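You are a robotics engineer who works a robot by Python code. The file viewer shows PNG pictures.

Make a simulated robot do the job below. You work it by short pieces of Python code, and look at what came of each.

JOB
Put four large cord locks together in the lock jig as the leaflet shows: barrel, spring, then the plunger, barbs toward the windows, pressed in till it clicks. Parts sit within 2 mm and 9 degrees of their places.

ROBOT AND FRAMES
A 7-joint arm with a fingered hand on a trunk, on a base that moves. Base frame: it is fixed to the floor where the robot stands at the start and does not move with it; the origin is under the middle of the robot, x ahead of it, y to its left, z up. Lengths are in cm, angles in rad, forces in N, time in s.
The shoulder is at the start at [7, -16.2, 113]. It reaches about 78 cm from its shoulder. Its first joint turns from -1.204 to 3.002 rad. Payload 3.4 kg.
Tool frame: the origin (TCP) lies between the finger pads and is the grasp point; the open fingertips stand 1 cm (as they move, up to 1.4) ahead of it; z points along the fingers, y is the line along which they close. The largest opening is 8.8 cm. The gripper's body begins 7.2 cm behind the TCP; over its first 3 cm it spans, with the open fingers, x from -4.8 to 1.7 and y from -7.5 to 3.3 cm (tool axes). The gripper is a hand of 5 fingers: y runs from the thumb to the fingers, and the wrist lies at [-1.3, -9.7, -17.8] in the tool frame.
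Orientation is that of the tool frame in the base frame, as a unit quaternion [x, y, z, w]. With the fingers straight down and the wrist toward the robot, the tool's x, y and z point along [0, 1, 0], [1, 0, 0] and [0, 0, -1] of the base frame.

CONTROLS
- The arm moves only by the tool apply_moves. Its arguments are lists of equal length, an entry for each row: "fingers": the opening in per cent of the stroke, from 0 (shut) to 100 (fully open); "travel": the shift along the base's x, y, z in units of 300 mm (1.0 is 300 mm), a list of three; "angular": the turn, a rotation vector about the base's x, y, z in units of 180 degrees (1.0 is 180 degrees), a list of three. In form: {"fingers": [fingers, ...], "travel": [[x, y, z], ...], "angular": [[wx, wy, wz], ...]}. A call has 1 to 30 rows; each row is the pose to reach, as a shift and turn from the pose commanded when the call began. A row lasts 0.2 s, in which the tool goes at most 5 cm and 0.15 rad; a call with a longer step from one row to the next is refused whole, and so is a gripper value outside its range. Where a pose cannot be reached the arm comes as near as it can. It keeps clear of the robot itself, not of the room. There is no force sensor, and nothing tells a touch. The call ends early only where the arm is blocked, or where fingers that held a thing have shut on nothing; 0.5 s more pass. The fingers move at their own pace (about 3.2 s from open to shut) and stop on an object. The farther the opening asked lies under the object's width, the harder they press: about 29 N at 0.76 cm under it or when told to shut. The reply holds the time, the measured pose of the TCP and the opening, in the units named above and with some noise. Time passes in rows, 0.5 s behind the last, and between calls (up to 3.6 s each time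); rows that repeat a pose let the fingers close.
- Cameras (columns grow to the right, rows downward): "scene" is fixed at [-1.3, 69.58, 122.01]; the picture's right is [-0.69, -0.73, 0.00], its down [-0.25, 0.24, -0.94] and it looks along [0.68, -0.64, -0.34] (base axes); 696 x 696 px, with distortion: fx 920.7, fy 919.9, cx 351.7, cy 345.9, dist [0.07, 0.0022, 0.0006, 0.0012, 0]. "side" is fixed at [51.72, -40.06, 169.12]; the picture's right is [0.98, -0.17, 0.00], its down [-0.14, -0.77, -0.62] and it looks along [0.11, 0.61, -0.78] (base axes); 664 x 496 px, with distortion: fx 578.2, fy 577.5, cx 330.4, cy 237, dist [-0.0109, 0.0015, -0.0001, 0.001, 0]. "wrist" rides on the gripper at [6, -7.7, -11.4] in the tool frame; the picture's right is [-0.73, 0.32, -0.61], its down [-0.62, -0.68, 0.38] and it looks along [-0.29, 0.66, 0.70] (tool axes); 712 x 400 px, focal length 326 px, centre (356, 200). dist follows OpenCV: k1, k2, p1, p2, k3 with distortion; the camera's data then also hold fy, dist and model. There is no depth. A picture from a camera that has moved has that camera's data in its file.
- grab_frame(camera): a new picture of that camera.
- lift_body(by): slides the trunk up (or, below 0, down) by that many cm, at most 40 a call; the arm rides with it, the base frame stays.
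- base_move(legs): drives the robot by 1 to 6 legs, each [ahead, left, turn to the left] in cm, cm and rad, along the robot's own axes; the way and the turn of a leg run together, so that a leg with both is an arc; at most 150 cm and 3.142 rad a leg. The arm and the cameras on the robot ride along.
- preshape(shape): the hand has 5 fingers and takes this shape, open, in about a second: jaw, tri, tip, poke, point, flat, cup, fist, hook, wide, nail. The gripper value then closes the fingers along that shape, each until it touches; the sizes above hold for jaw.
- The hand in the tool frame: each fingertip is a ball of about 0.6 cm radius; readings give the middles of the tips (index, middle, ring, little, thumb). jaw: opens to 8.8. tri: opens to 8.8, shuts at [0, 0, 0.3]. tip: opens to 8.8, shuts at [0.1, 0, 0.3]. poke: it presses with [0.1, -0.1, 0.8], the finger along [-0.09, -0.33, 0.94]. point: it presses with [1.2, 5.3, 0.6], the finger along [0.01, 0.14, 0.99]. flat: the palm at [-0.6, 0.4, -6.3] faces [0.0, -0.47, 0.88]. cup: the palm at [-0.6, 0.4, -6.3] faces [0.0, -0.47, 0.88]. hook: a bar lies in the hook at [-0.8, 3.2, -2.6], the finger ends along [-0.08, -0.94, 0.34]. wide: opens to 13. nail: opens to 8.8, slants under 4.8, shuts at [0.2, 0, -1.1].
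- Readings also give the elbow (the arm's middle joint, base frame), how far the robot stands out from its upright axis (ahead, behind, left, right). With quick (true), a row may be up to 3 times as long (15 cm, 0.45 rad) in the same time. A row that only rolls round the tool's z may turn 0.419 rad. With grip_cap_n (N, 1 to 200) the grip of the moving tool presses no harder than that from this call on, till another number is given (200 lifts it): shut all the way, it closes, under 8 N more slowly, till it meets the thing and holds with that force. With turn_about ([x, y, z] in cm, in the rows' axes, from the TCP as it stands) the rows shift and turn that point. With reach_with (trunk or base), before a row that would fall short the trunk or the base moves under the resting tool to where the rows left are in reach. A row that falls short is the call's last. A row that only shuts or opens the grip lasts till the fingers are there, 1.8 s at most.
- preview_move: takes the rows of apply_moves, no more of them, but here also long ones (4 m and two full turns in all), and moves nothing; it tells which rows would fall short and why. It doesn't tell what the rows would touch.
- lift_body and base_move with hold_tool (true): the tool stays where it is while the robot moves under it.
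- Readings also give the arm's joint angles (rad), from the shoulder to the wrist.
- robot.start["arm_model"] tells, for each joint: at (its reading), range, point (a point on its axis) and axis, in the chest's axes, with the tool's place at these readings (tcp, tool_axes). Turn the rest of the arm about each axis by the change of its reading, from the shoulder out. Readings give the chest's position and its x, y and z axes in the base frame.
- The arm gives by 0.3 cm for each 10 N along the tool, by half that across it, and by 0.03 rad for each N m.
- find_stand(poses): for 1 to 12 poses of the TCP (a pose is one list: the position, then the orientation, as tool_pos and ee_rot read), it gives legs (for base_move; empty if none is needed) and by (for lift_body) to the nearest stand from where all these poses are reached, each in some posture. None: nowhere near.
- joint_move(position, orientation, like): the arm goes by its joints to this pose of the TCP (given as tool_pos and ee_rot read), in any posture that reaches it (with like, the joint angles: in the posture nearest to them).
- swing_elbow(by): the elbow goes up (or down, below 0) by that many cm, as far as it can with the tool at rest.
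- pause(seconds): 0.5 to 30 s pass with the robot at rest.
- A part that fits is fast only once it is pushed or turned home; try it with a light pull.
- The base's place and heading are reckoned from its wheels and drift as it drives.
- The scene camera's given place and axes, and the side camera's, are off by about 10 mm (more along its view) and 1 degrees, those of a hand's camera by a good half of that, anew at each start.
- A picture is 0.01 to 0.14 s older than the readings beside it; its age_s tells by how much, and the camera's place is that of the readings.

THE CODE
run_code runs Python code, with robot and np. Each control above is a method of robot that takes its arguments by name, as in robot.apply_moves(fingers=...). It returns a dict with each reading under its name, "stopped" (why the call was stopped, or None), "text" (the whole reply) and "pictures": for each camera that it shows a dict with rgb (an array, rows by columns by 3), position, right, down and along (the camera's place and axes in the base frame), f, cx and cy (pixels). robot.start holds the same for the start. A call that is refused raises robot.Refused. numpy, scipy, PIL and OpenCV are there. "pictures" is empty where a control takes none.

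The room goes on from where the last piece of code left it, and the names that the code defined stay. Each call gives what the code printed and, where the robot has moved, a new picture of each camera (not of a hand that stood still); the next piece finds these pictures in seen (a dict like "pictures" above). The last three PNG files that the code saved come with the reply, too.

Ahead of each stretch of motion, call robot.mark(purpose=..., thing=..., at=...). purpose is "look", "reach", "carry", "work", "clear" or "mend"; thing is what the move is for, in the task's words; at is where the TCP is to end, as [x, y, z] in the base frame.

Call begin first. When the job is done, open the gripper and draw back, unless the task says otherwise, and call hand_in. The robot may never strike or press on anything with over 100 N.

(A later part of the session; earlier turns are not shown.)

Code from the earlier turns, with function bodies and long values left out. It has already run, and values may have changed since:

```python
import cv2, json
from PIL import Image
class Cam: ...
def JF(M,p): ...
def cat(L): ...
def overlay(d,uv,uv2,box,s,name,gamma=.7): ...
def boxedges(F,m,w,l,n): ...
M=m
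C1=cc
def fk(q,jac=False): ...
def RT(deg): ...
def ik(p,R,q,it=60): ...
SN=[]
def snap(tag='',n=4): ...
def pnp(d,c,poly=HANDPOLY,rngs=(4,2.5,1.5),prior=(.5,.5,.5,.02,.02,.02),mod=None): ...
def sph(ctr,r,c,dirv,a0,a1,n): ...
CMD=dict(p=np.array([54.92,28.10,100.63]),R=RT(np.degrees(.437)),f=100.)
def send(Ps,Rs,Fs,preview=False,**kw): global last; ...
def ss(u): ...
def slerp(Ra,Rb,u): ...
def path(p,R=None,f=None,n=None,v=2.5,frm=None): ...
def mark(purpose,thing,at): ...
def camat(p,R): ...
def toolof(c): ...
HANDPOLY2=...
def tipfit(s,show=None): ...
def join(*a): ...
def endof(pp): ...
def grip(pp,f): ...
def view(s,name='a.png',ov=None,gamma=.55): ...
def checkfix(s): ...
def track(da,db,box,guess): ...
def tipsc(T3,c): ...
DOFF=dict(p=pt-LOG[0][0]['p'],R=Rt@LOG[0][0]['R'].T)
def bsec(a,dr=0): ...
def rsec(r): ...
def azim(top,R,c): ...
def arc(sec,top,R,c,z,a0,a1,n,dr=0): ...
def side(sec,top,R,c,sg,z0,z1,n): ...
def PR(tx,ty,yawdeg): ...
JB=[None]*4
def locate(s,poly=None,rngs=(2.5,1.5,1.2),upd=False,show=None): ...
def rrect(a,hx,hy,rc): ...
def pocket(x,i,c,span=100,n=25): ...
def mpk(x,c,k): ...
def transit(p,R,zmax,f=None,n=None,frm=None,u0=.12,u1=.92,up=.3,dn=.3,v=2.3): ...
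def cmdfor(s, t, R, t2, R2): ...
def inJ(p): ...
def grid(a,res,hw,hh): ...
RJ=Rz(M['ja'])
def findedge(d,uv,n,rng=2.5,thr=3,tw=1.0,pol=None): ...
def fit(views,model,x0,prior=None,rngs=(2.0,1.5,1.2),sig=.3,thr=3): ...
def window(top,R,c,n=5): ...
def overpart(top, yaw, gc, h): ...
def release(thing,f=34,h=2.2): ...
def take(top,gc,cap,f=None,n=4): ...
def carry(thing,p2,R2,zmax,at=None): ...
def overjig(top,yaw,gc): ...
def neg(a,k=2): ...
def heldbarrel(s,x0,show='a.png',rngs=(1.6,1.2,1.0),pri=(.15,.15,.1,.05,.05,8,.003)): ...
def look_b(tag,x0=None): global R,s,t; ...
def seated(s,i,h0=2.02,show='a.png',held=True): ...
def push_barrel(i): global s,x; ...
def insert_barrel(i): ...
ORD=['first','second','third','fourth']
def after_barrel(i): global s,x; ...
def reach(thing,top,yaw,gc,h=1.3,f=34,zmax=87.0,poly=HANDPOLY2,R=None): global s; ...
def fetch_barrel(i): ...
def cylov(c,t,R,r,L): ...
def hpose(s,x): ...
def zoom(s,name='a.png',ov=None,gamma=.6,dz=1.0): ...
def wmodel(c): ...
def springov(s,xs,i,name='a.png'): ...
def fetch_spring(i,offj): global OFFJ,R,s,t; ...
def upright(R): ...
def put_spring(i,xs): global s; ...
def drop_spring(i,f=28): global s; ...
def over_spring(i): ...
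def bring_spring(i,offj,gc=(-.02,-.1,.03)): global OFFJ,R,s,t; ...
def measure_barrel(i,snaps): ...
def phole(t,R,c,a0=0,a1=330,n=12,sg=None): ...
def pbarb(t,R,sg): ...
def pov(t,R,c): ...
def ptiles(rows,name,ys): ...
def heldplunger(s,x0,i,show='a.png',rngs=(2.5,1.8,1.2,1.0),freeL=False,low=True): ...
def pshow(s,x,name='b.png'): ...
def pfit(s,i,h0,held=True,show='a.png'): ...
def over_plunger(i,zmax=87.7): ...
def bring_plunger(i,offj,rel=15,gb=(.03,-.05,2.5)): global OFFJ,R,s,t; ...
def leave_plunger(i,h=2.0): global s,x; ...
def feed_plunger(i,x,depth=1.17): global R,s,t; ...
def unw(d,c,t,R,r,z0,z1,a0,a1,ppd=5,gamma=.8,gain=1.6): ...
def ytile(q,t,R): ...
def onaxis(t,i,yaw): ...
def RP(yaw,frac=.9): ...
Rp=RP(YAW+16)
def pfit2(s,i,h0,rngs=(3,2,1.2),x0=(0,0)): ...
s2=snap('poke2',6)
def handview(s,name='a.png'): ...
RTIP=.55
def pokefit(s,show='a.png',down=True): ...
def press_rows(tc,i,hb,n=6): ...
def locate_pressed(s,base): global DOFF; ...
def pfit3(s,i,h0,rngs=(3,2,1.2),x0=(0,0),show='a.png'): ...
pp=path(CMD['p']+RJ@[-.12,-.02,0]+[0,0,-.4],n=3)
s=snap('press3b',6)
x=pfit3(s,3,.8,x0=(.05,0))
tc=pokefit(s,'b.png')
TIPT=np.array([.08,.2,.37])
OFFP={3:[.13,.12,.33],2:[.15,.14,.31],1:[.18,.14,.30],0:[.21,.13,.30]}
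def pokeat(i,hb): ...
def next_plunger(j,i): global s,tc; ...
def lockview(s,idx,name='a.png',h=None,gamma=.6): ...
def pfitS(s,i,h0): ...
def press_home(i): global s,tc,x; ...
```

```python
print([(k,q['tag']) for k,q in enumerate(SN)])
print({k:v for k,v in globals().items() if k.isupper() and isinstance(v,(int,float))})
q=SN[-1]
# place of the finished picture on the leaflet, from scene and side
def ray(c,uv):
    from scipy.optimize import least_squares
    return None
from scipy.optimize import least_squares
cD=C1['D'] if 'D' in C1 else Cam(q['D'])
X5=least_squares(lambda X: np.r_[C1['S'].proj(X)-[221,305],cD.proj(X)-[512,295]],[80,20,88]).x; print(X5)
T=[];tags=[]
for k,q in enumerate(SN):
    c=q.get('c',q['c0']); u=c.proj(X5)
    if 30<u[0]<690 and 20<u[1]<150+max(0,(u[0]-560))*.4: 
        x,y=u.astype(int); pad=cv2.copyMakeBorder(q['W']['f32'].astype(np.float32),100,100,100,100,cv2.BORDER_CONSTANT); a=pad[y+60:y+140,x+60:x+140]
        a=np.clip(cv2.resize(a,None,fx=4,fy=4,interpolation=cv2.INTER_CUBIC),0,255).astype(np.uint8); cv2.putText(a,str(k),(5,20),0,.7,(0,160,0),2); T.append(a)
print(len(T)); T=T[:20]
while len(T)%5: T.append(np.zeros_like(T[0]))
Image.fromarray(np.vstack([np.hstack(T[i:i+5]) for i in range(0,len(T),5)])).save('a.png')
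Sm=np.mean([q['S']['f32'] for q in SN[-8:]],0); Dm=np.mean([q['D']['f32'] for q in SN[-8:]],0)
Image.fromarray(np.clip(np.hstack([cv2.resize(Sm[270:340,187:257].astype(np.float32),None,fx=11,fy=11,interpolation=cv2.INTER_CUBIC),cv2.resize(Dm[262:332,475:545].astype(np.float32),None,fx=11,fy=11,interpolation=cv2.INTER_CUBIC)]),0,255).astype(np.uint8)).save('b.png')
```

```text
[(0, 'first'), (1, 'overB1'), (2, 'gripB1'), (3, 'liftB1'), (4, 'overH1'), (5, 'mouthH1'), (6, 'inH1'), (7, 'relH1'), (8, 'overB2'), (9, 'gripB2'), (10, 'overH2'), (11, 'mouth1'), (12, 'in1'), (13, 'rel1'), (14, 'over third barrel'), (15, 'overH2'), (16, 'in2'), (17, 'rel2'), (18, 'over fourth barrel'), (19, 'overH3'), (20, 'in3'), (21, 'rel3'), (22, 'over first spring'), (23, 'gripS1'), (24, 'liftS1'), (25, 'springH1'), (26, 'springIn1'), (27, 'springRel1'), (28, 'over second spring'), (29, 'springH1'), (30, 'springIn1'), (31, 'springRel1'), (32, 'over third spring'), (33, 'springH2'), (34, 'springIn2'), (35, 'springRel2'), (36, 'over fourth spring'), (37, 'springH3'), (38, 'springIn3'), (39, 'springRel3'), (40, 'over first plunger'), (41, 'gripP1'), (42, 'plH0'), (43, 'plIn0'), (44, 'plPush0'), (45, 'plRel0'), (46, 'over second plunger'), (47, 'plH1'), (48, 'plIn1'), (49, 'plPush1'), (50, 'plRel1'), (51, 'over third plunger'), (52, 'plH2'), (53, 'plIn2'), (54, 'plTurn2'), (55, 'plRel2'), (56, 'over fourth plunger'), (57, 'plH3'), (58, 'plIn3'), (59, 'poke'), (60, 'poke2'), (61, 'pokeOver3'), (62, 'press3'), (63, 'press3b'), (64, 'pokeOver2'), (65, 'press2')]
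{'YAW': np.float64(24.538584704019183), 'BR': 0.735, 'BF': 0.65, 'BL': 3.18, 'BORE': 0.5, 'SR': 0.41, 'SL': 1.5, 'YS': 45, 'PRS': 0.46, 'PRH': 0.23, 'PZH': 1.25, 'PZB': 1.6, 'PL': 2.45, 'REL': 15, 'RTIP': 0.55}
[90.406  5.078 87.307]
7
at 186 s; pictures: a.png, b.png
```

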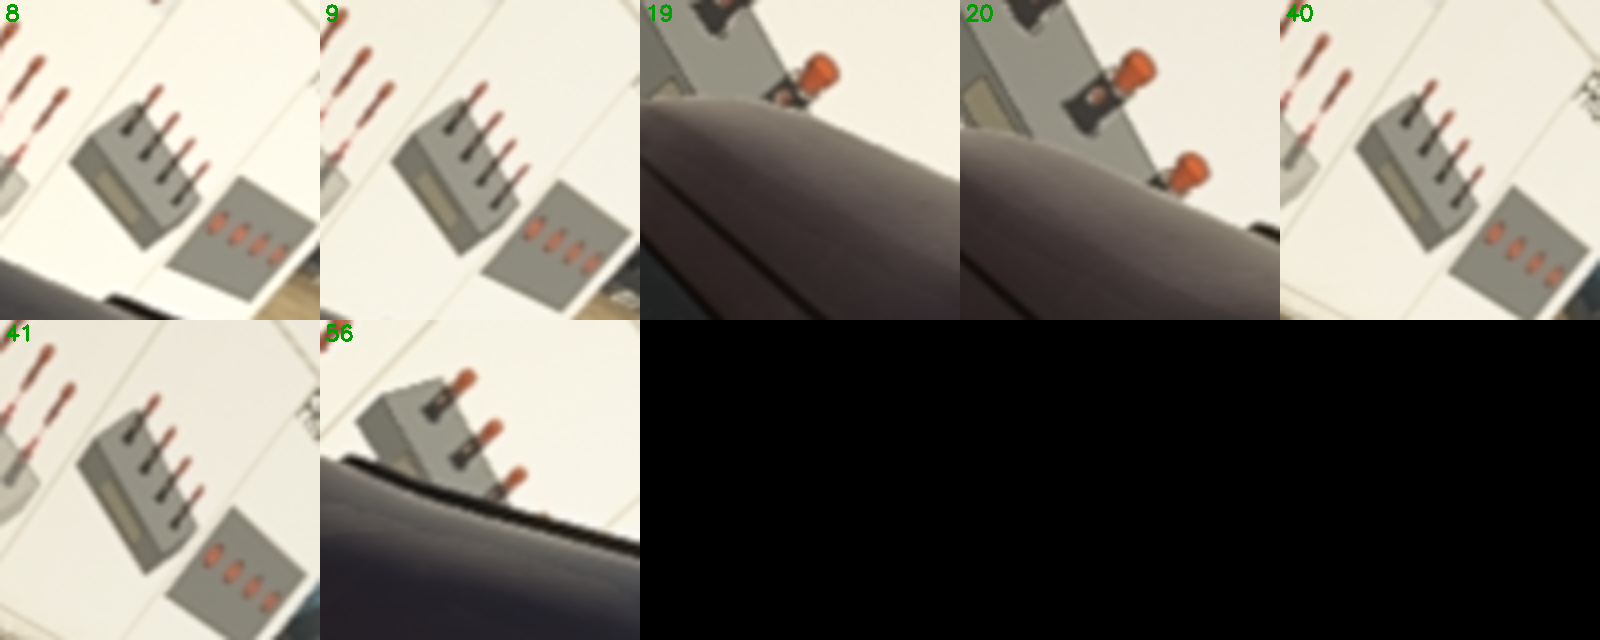

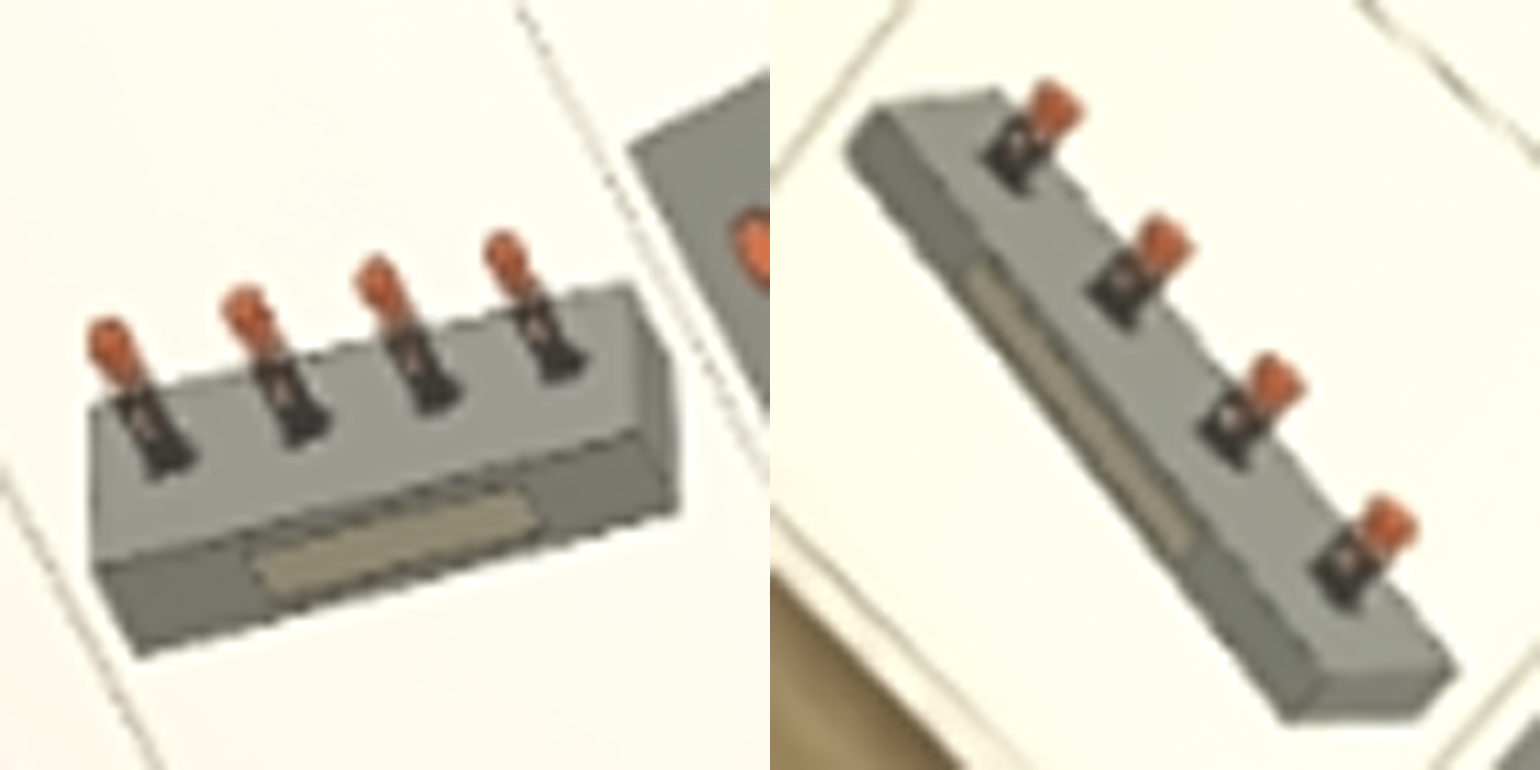

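```python
print(M); print([inJ(b) for b in JB])
q=SN[20]; u=q['c'].proj(X5).astype(int); print(u)
a=q['W']['f32'][max(0,u[1]-90):u[1]+30,u[0]-90:u[0]+30].astype(np.float32); Image.fromarray(np.clip(cv2.resize(a,None,fx=10,fy=10,interpolation=cv2.INTER_CUBIC),0,255).astype(np.uint8)).save('a.png')
```

```text
{'jx': np.float64(66.45241261699327), 'jy': np.float64(11.109043331800871), 'jz': np.float64(82.36846238952893), 'ja': np.float64(0.42827909686465293), 'jL': np.float64(20.003967646850263), 'jW': np.float64(7.0040537441182655), 'ho': np.float64(0.4503725196725695), 'tx': np.float64(52.71487894280255), 'ty': np.float64(34.360051962108294), 'tz': np.float64(81.36113190459024), 'ta': np.float64(0.42950649100435623), 'tL': np.float64(21.99447554767018), 'tW': np.float64(16.005855895471313), 'gx': np.float64(0.005907541584360987), 'gy': np.float64(0.03246734796742429), 'hp': np.float64(1.9827124242992802), 'hb': np.float64(2.7962682612573166), 'tbz': np.float64(79.60346639916021), 'rh': np.float64(0.7006887224479066), 'rs': np.float64(0.461604405935123), 'hh': 0.4, 'pitch': 4.9}
[array([0.387, 7.237, 2.036]), array([0.388, 2.405, 2.037]), array([ 0.382, -2.38 ,  2.04 ]), array([ 0.39 , -7.146,  2.04 ])]
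[525 138]
at 186 s; pictures: a.png
```

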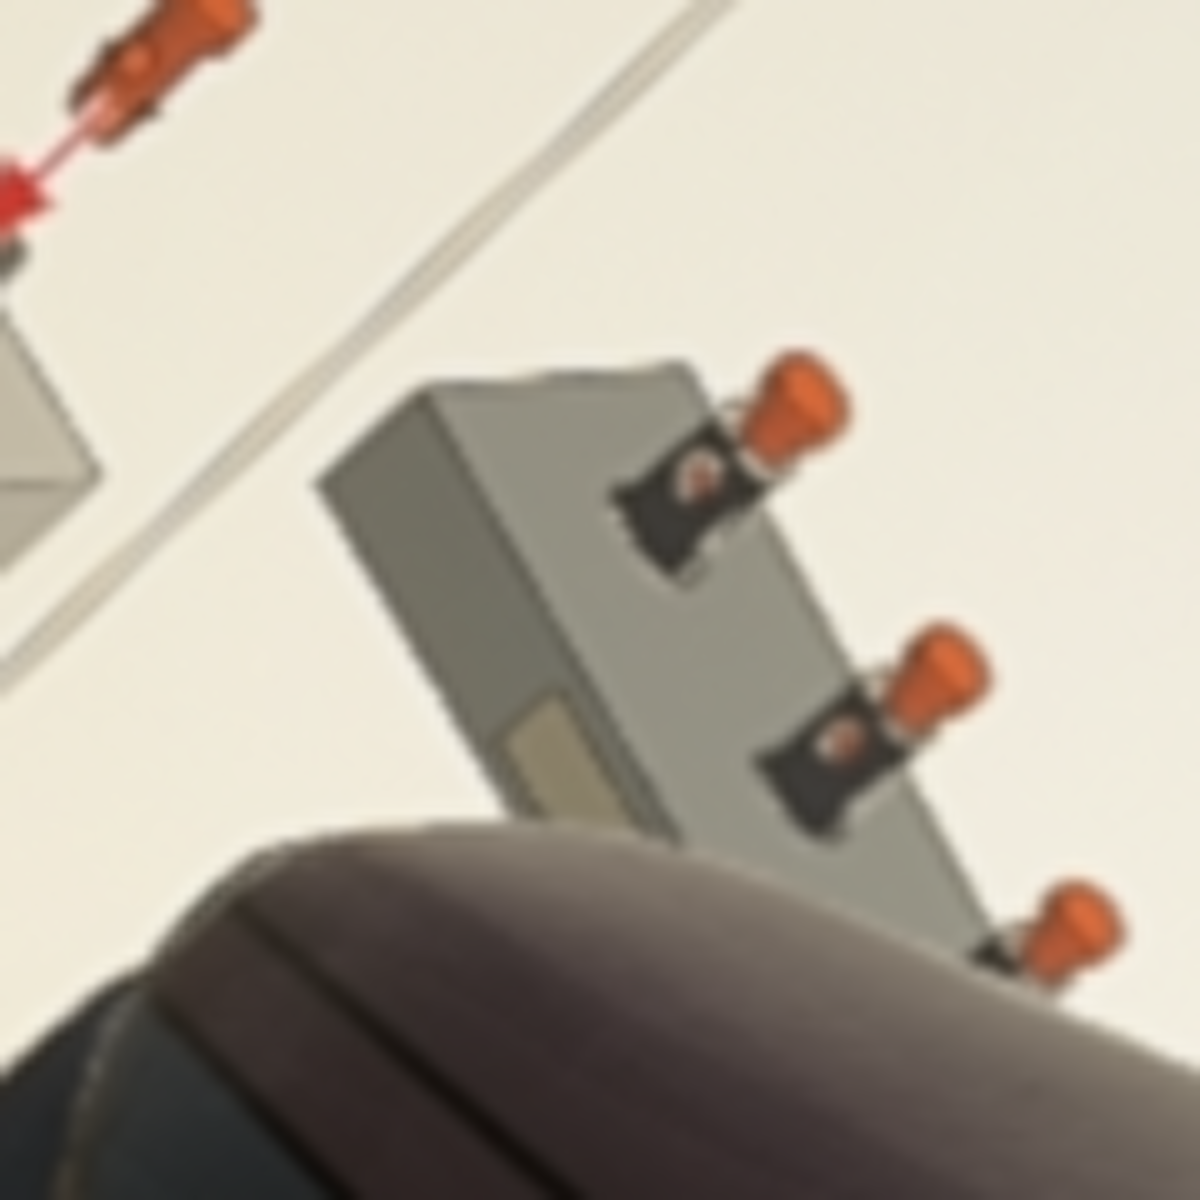

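```python
q=SN[20]; o=np.array([u[0]-90,max(0,u[1]-90)])
W_=lambda p: o+np.array(p)/10; S_=lambda p: np.array([187,270])+np.array(p)/11; D_=lambda p: np.array([475,262])+(np.array(p)-[770,0])/11
obs=[dict(W=W_((683,362)),S=S_((92,408)),D=D_((998,88))),dict(W=W_((430,385)),S=S_((95,565)),D=D_((880,104))),dict(W=W_((315,485)),S=S_((137,660)),D=D_((842,152))),
 dict(S=S_((632,282)),D=D_((1458,668))),dict(S=S_((640,430)),D=D_((1322,674))),dict(S=S_((680,518)),D=D_((1287,724))),
 dict(S=(10,163),D=(497,109)),dict(S=(152,423),D=(410,249)),dict(S=(315,313),D=(585,422))]
cams=dict(W=q['c'],S=C1['S'],D=cD); XS=[]
for ob in obs:
    r=least_squares(lambda X: np.concatenate([cams[k].proj(X)-np.array(v) for k,v in ob.items()]),X5); XS.append(r.x); print(r.x,r.fun)
XS=np.array(XS); c0=XS.mean(0); n=np.linalg.svd(XS-c0)[2][2]; n*=np.sign(n[2]); print(n,(XS-c0)@n)
ex=np.cross([0,0,1.],n); ex/=np.linalg.norm(ex); ey=np.cross(n,ex); c0=XS[:6].mean(0); print(ex,ey)
def rect(img,c,x0=-8,x1=8,y0=-4.5,y1=4.5,ppc=90):
    xs=np.arange(x0,x1,1/ppc); ys=np.arange(y1,y0,-1/ppc); X=c0+xs[None,:,None]*ex+ys[:,None,None]*ey
    uv=(c.proj(X)-.5).astype(np.float32); return np.clip(cv2.remap(img.astype(np.float32),uv[...,0],uv[...,1],cv2.INTER_CUBIC),0,255).astype(np.uint8)
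RW,RS_,RD=rect(q['W']['f32'],q['c']),rect(Sm,C1['S']),rect(Dm,cD)
Image.fromarray(np.vstack([RW,RD])).save('a.png'); Image.fromarray(RS_).save('b.png')
# real jig thickness
qq=SN[65]; P=np.array([JF(M,[-M['jW']/2,y,-h]) for h in (0,2.0,2.2,2.4) for y in np.linspace(M['jL']/2,4,12)])
overlay(qq['W'],qq['c'].proj(P),None,(40,125,160,245),8,'c.png',.8); pass
```

```text
[89.039  9.79  88.346] [-0.021  0.26  -0.341 -0.322 -0.342 -0.018]
[87.777 10.659 87.031] [-0.09   0.192 -0.145 -0.269 -0.137 -0.134]
[87.32  10.485 86.03 ] [-0.155  0.153 -0.156 -0.357 -0.103  0.006]
[92.762 -0.378 86.903] [-0.095 -0.067 -0.074  0.124]
[91.424  0.554 85.56 ] [-0.013 -0.009 -0.01   0.017]
[91.044  0.314 84.523] [-0.169 -0.116 -0.137  0.222]
[ 92.007  28.979 106.843] [ 0.117  0.144  0.083 -0.305]
[78.717 22.615 80.381] [ 0.909  0.648  1.033 -1.735]
[ 96.072 -15.335  80.645] [-1.176 -0.712 -0.836  1.191]
[-0.796 -0.358  0.488] [ 0.092  0.144  0.082  0.067  0.144  0.026 -0.124 -0.169 -0.262]
[ 0.41  -0.912  0.   ] [0.445 0.2   0.873]
at 186 s; pictures: a.png, b.png, c.png
```

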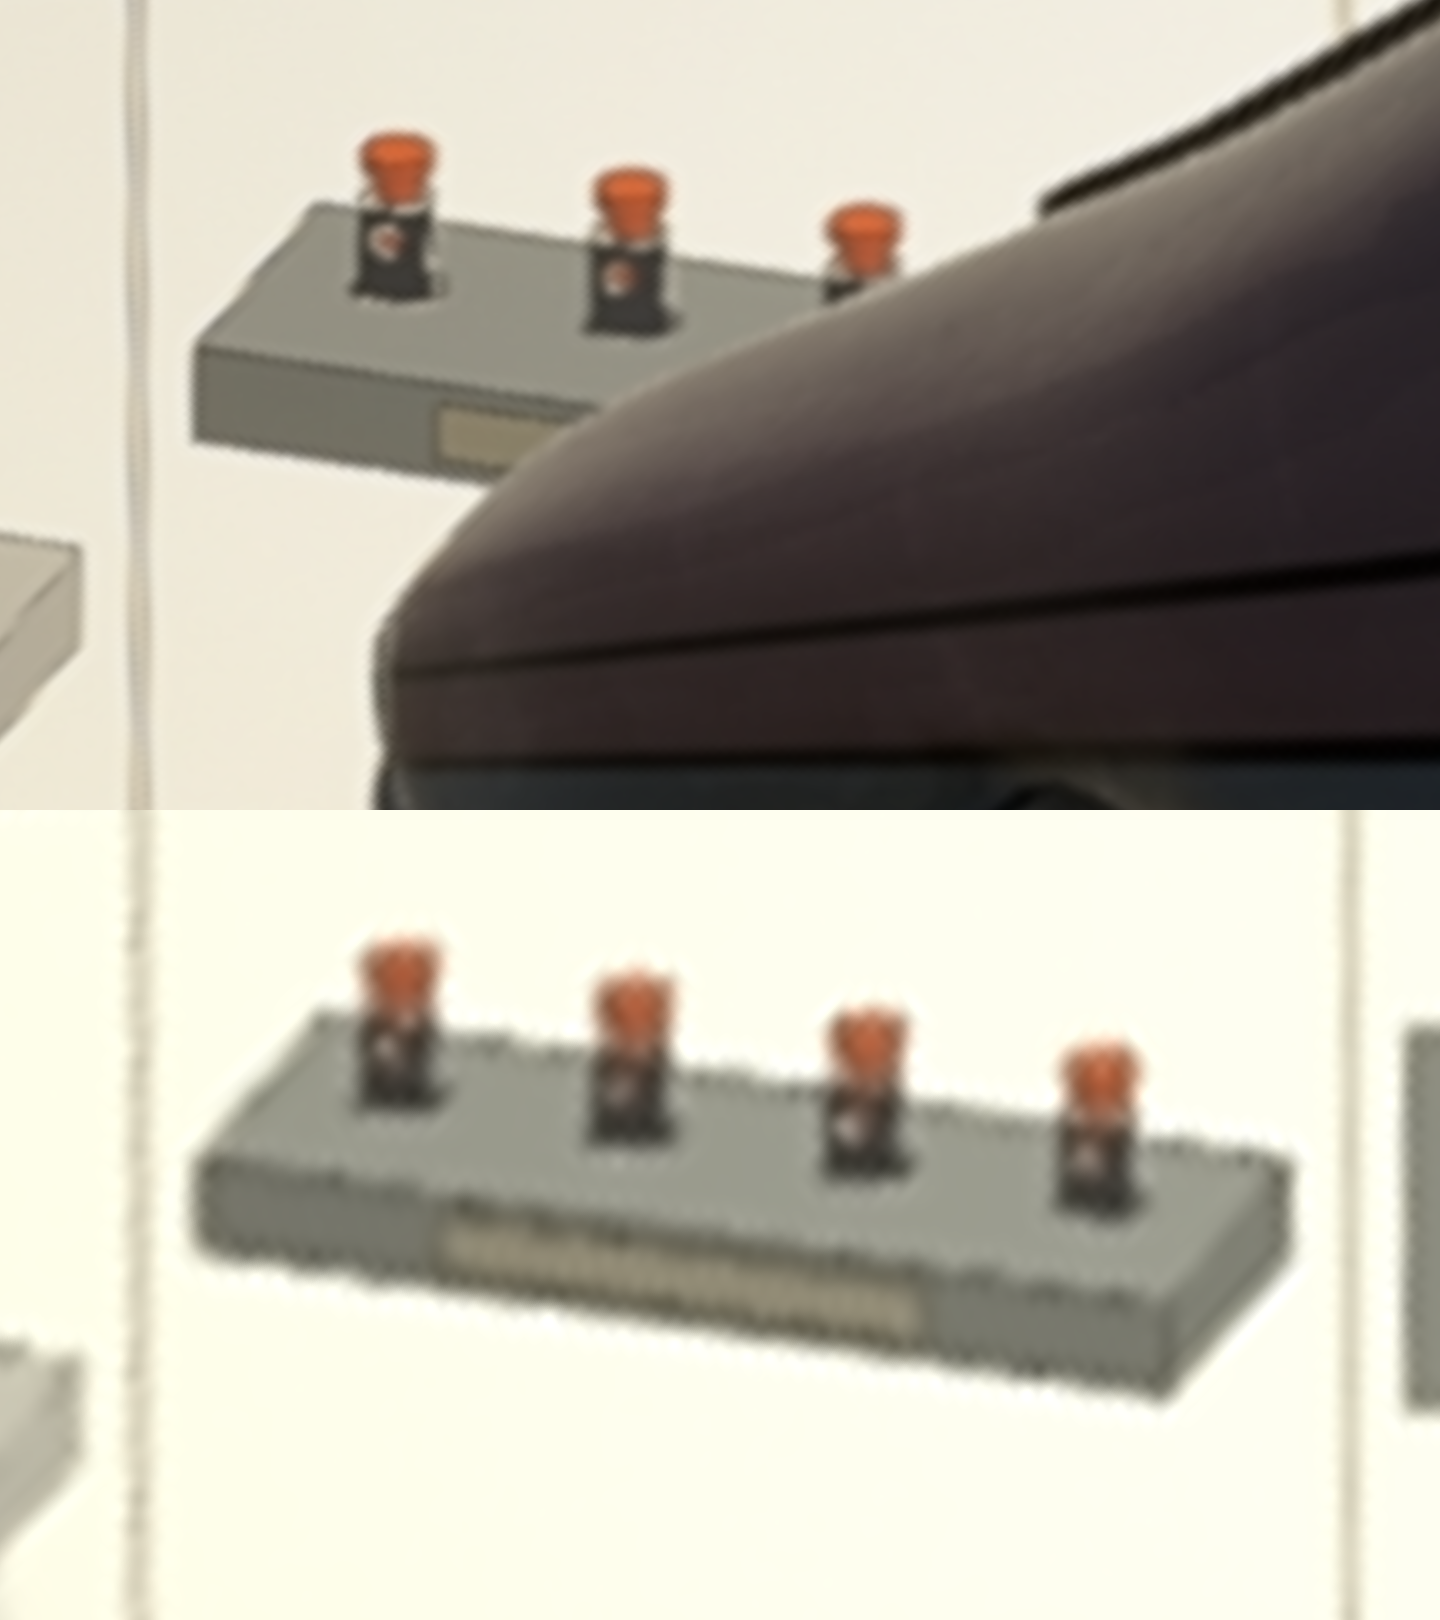

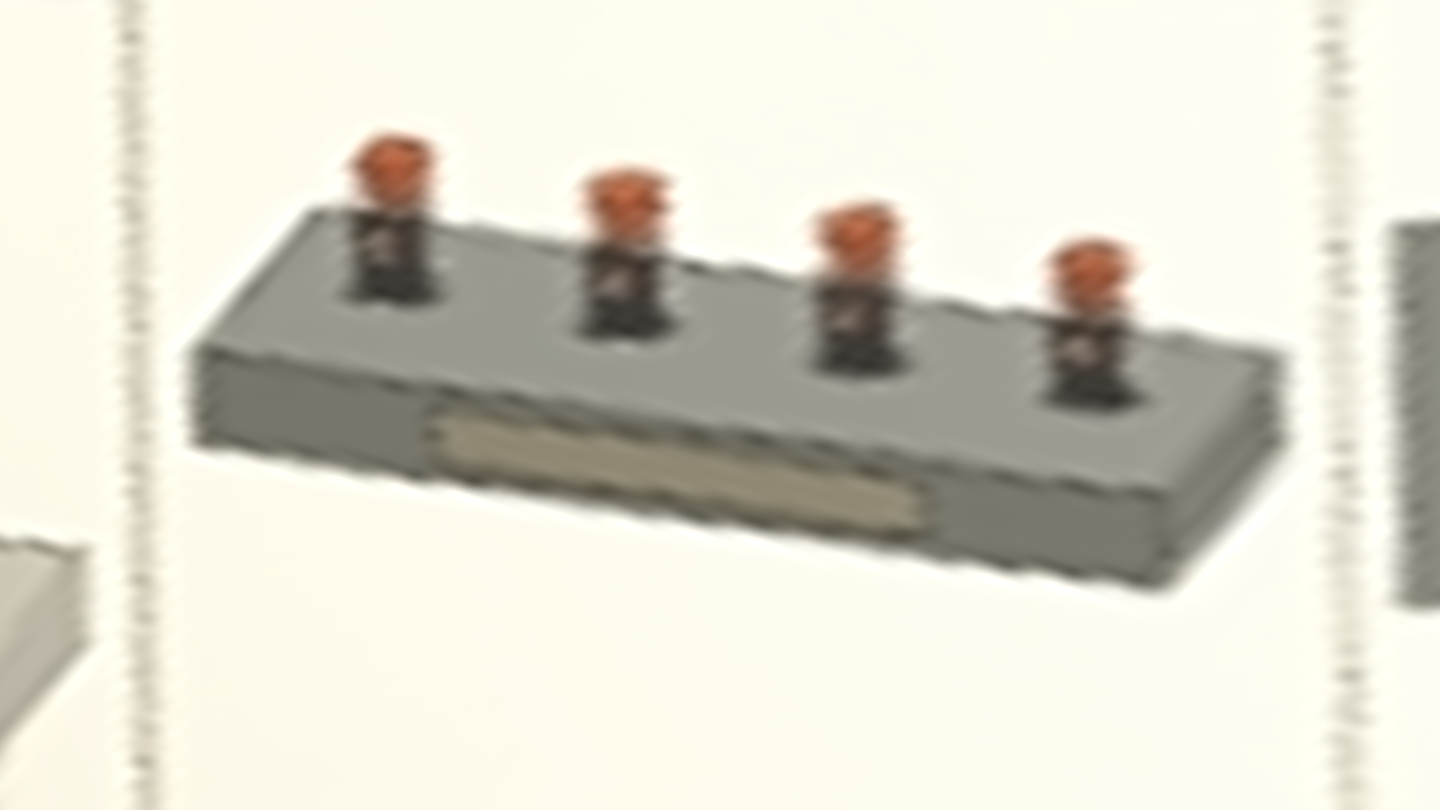

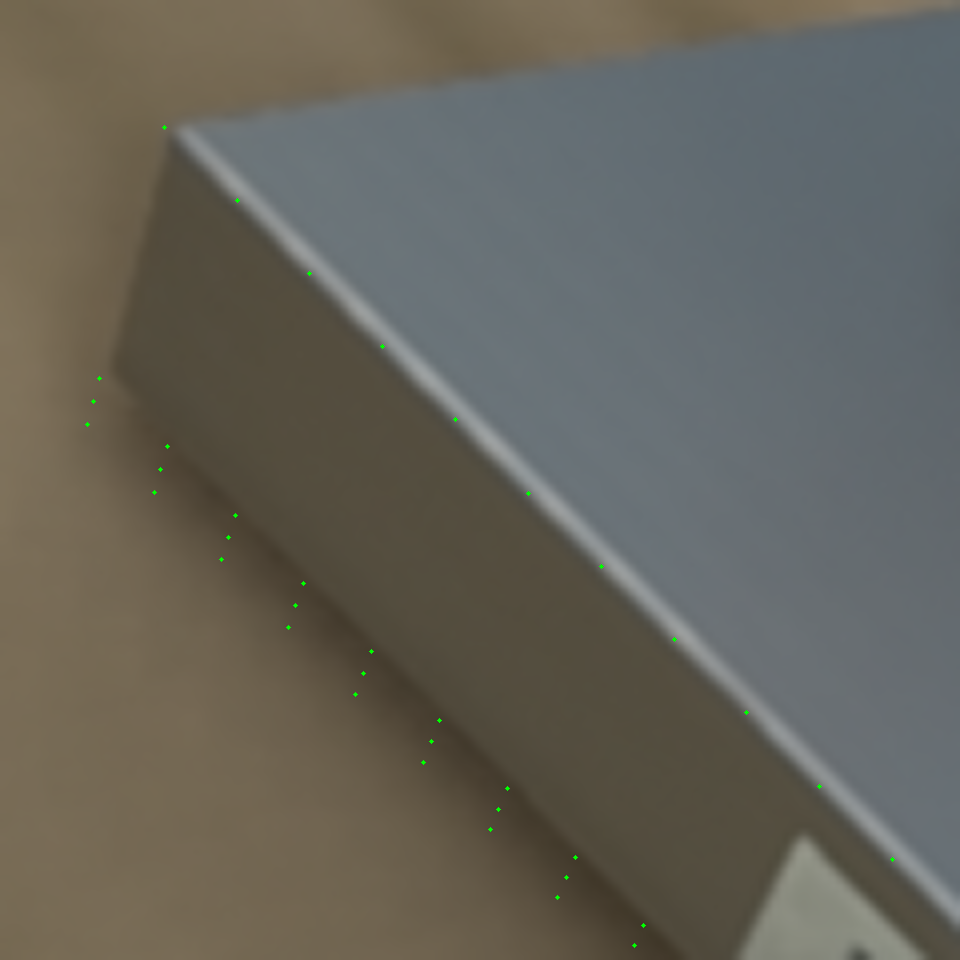

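```python
def front(img,c,base,ppc=200):
    v=c.p-(base+[0,0,2]); v/=np.linalg.norm(v); e1=np.cross([0,0,1.],v); e1/=np.linalg.norm(e1)
    xs=np.arange(-1.2,1.2,1/ppc); zs=np.arange(4.2,-.6,-1/ppc); X=base+xs[None,:,None]*e1+zs[:,None,None]*np.array([0,0,1.])
    uv=(c.proj(X)-.5).astype(np.float32); o=cv2.remap(img.astype(np.float32),uv[...,0],uv[...,1],cv2.INTER_CUBIC); print('elev',np.degrees(np.arcsin(v[2]))); return ticks(o)
def ticks(o,ppc=200):
    o=np.ascontiguousarray((255*(np.clip(o,0,255)/255)**.8).astype(np.uint8))
    for z in np.arange(-.4,4.2,.2):
        y=int(round((4.2-z)*ppc)); cv2.line(o,(0,y),(14,y),(0,120,0),1); cv2.putText(o,'%.1f'%z,(16,y+4),0,.4,(0,120,0),1); cv2.circle(o,(240,y),1,(0,255,0),-1)
    return o
def fromdrawing(R,k):
    b=np.array([197,346.])+(2.8+4.8*k)/20*np.array([970,146])+3.9/7*np.array([119,-141])
    xs=np.arange(-1.2,1.2,1/200); zs=np.arange(4.2,-.6,-1/200); U,V=np.meshgrid(b[0]+xs*51.4,b[1]-zs*46.6)
    return ticks(cv2.remap(R.astype(np.float32),U.astype(np.float32),V.astype(np.float32),cv2.INTER_CUBIC))
bs=lambda i: np.r_[JB[i][:2],M['jz']]
Image.fromarray(np.hstack([fromdrawing(RW,0),fromdrawing(RW,1),front(SN[64]['S']['f32'],C1['S'],bs(3)),front(SN[60]['S']['f32'],C1['S'],bs(3))])).save('a.png')
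```

```text
elev 21.404181315322877
elev 21.404181315322877
at 186 s; pictures: a.png
```

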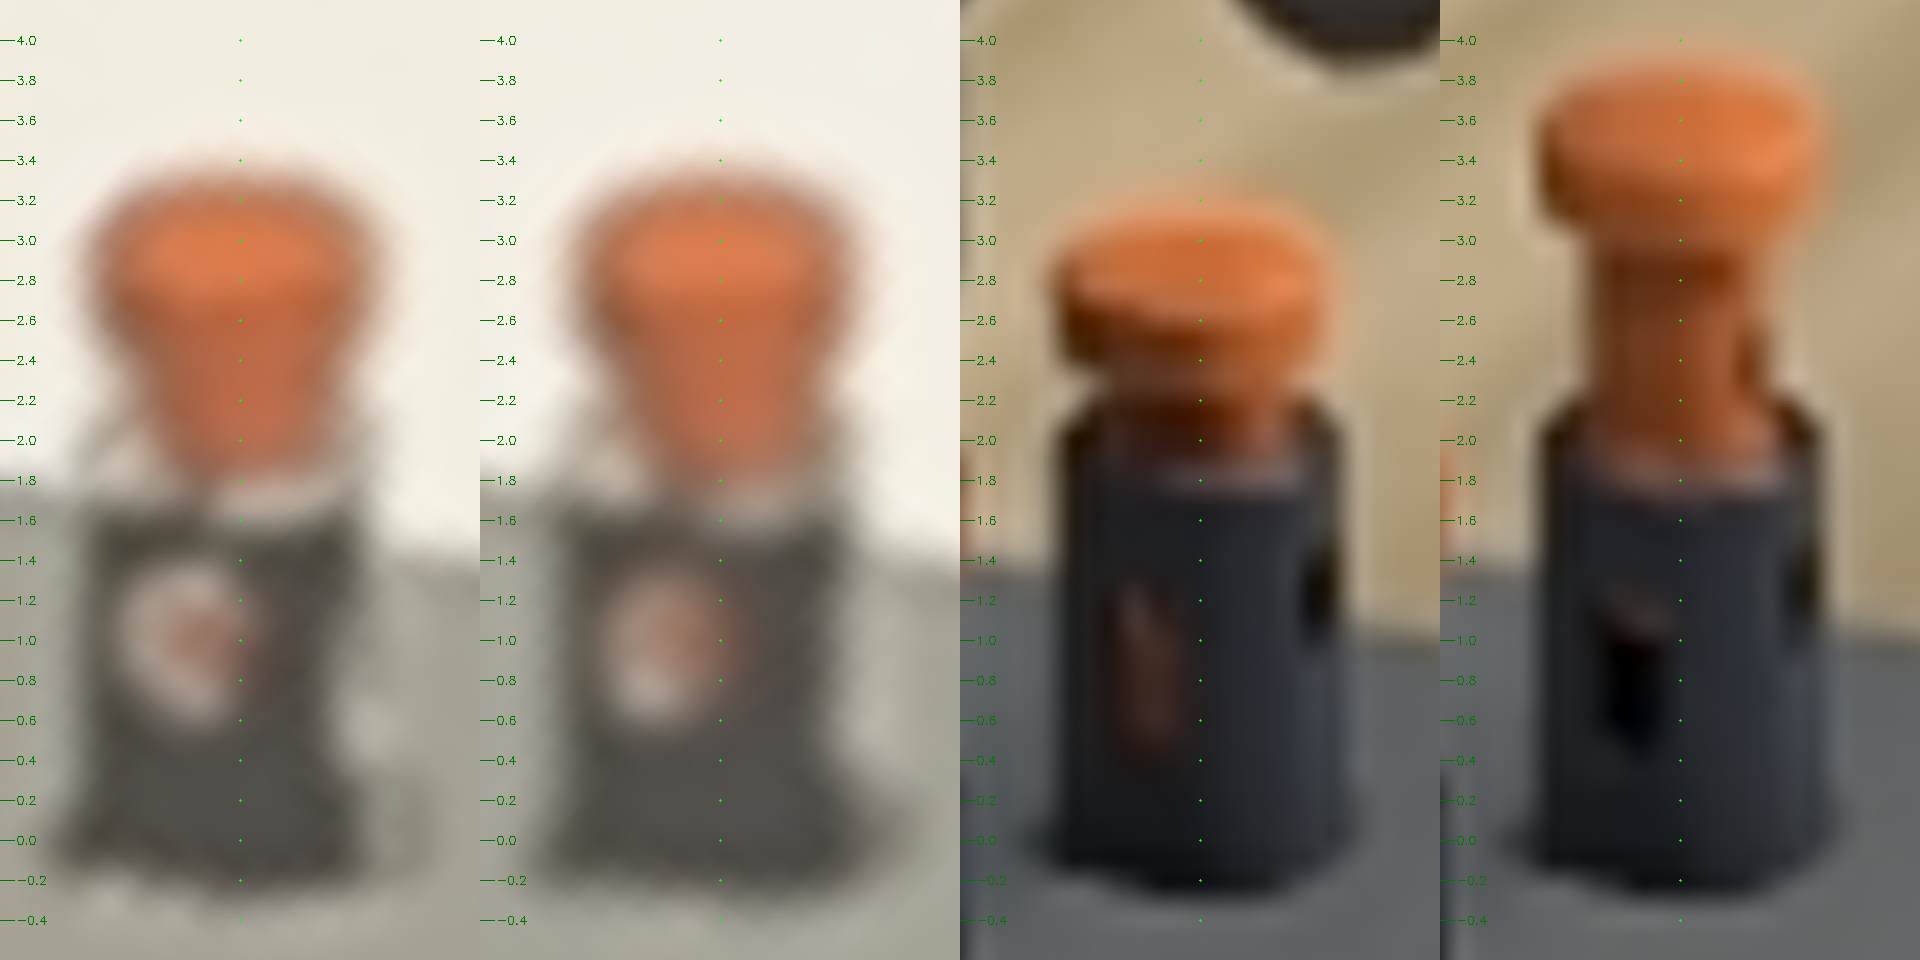

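```python
TIPT=np.array([.1,.13,.35]); OFFP[1]=[.12,.2,.35]; OFFP[0]=[.15,.19,.34]
next_plunger(2,1); sO=s; lockview(s,[3,2],'d.png'); x3=pfitS(s,2,.85); pfitS(s,3,.85)
d=RJ.T@(tc-JB[1]); assert np.linalg.norm(d[:2])<.35 and abs(d[2]-2.5)<.25 and x3[2]<1.05
press_home(1); lockview(sO,[3,2],'d.png')
```

```text
t 188.8 rows 9 pos [65.53, 12.94, 86.83] err [-0.031 -0.08  -0.012] rot err [0.002 0.005 0.001] gap 0.0 tips [0.21, -0.07, 0.26] [0.5, -0.3, -3.4] stopped None
pnp n 242 med 0.12 x [ 0.042  0.052  0.099  0.002  0.003 -0.001] sd [0.015 0.018 0.01  0.001 0.001 0.   ]
model-measured [0.222 0.243 0.261]  model-cmd [0.191 0.164 0.25 ] [-0.     0.004 -0.   ]
tip [-0.112  0.129  0.076  0.577] [0.026 0.034 0.031 0.028] in tool [0.098 0.059 0.336]
tip - bore [-0.05  -0.064  2.391]
plunger 3 top (scene only) [0.02  0.    0.838] [0.015 0.005 0.015]
plunger 4 top (scene only) [-0.078 -0.     0.859] [0.023 0.005 0.019]
t 190.9 rows 9 pos [65.45, 13.27, 85.77] err [-0.062  0.192  0.87 ] rot err [ 0.011 -0.008 -0.001] gap 0.0 tips [0.18, 0.03, 0.21] [0.5, -0.3, -3.4] stopped None
pnp n 249 med 0.108 x [ 0.07  -0.074  0.063  0.002 -0.001  0.001] sd [0.013 0.018 0.01  0.001 0.001 0.   ]
model-measured [0.278 0.016 0.348]  model-cmd [0.216 0.208 1.217] [ 0.009 -0.008 -0.002]
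plunger 2 top over bore [0.187 0.016 0.919] [0.019 0.008 0.02 ]
tip [-0.079  0.009  0.174  0.553] [0.017 0.017 0.026 0.01 ] in tool [0.101 0.039 0.384]
[-0.031  0.045  1.369]
at 191 s; pictures: scene, wrist, side, a.png, b.png, d.png
```

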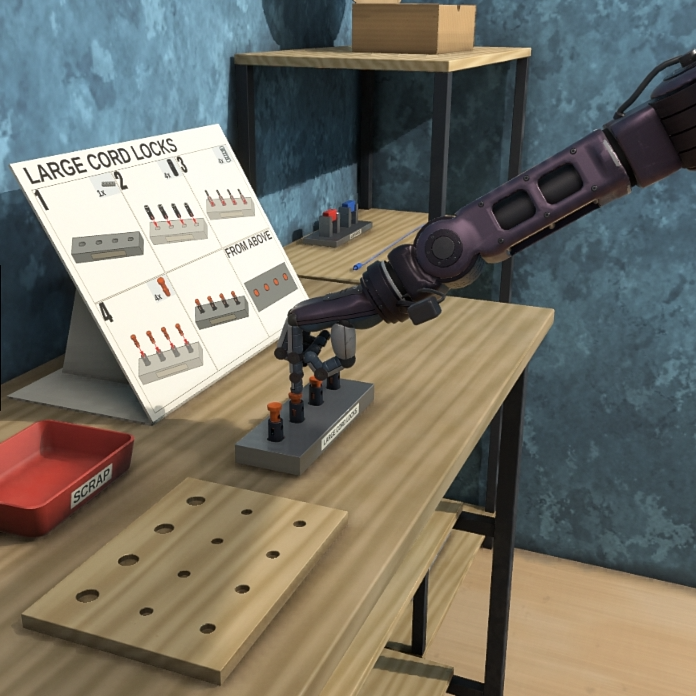

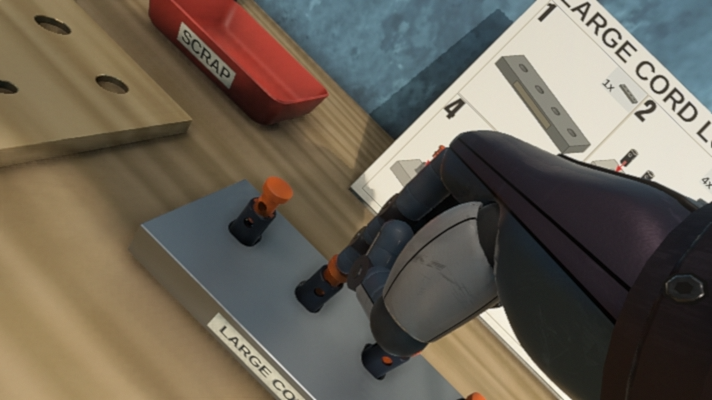

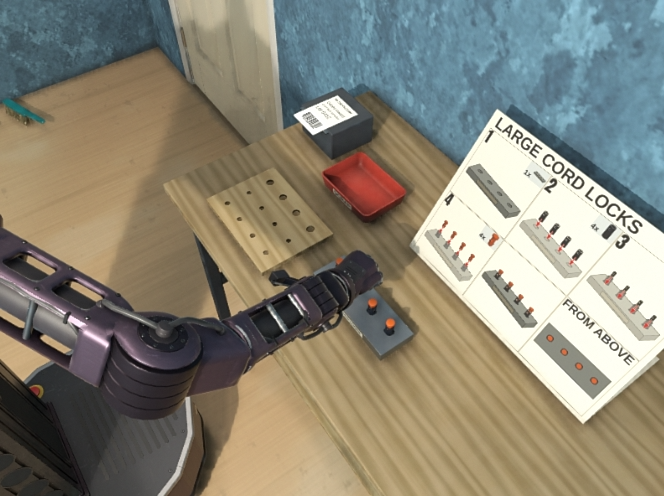

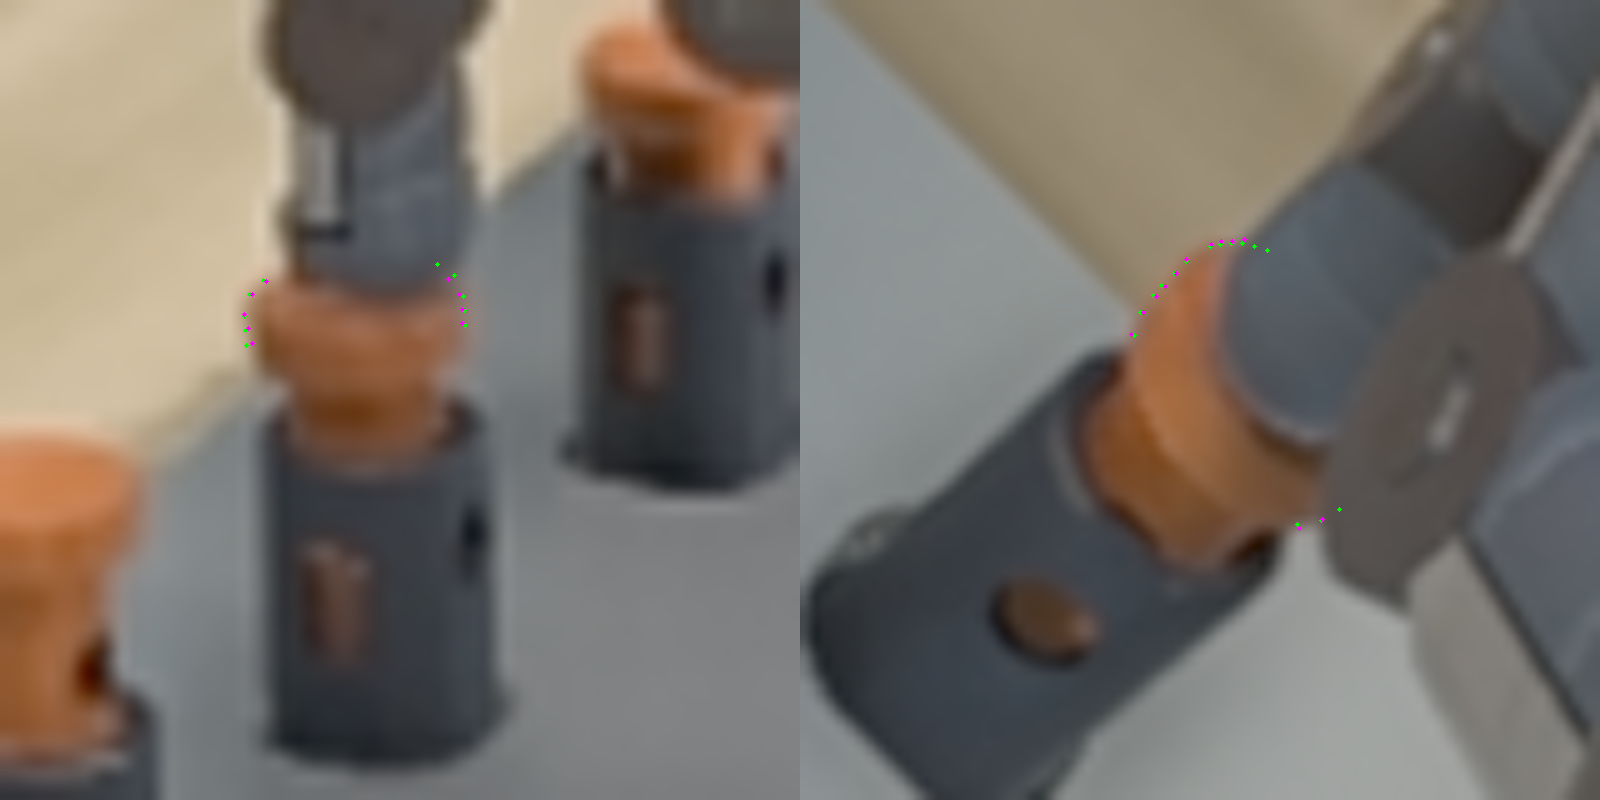

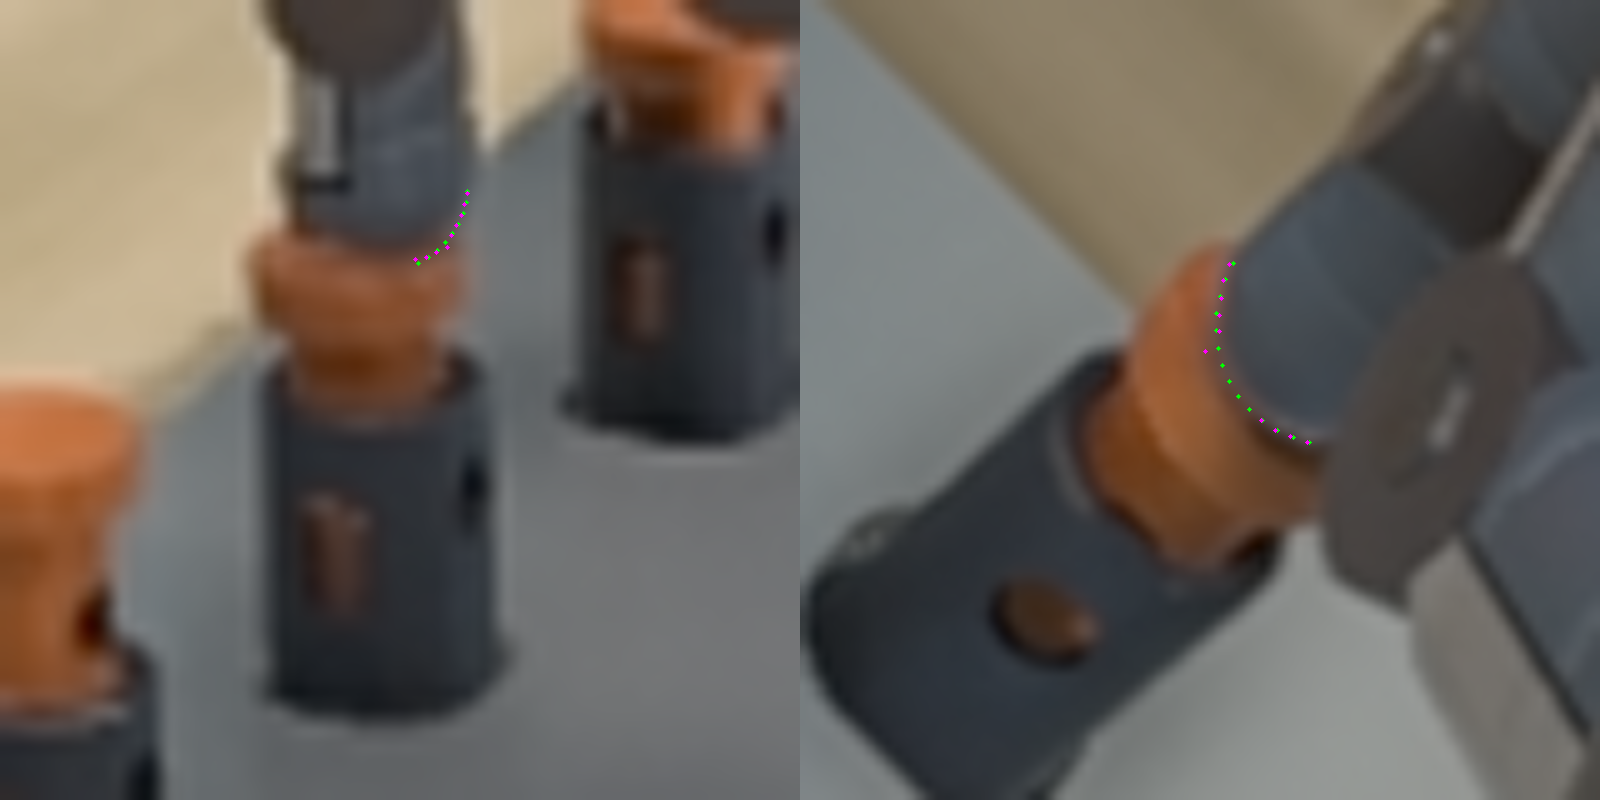

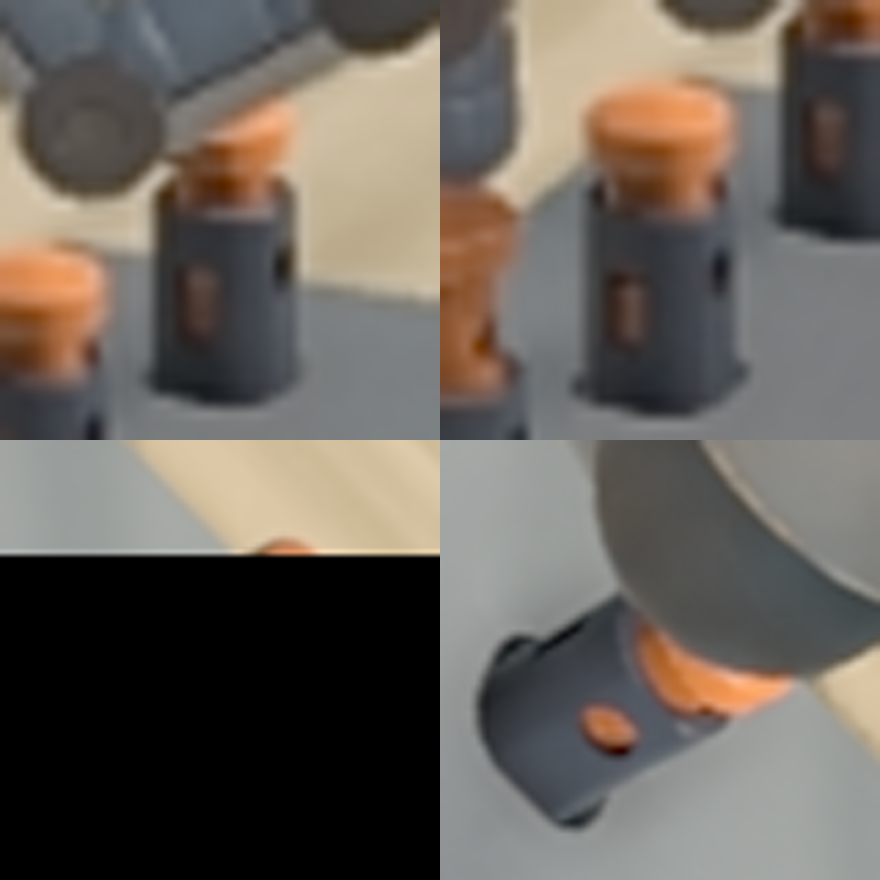

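```python
sP1=s
pp=path(CMD['p']+RJ@[-.2,-.03,0]+[0,0,-.2],n=3); mark('work','second plunger',pp[0][-1]); r=send(*pp)
s=snap('press1b',6); locate_pressed(s,[.18,.18,.33]); x=pfit3(s,1,.85,x0=(.08,0)); tc=pokefit(s,'b.png'); print(RJ.T@(tc-JB[1]))
Image.fromarray(np.hstack([front(q['S']['f32'],C1['S'],bs(i)) for q,i in ((sP1,1),(s,1),(SN[65],2),(SN[63],3))])).save('c.png')
```

```text
t 192.0 rows 3 pos [65.27, 13.1, 85.88] err [-0.073  0.132  1.18 ] rot err [ 0.013 -0.004  0.   ] gap 0.0 tips [0.2, 0.06, 0.25] [0.5, -0.3, -3.4] stopped None
pnp n 244 med 0.12 x [-0.109 -0.02   0.104  0.    -0.005  0.003] sd [0.013 0.014 0.008 0.001 0.001 0.   ]
model-measured [0.322 0.111 0.227]  model-cmd [0.249 0.243 1.407] [ 0.011 -0.009 -0.002]
plunger 2 top over bore [0.164 0.008 0.902] [0.019 0.008 0.018]
tip [-0.131  0.104  0.143  0.562] [0.02  0.023 0.028 0.017] in tool [0.069 0.164 0.393]
[-0.059  0.036  1.387]
elev 23.331121249746403
elev 23.331121249746403
elev 22.331749437437026
elev 21.404181315322877
at 192 s; pictures: scene, wrist, side, a.png, b.png, c.png
```

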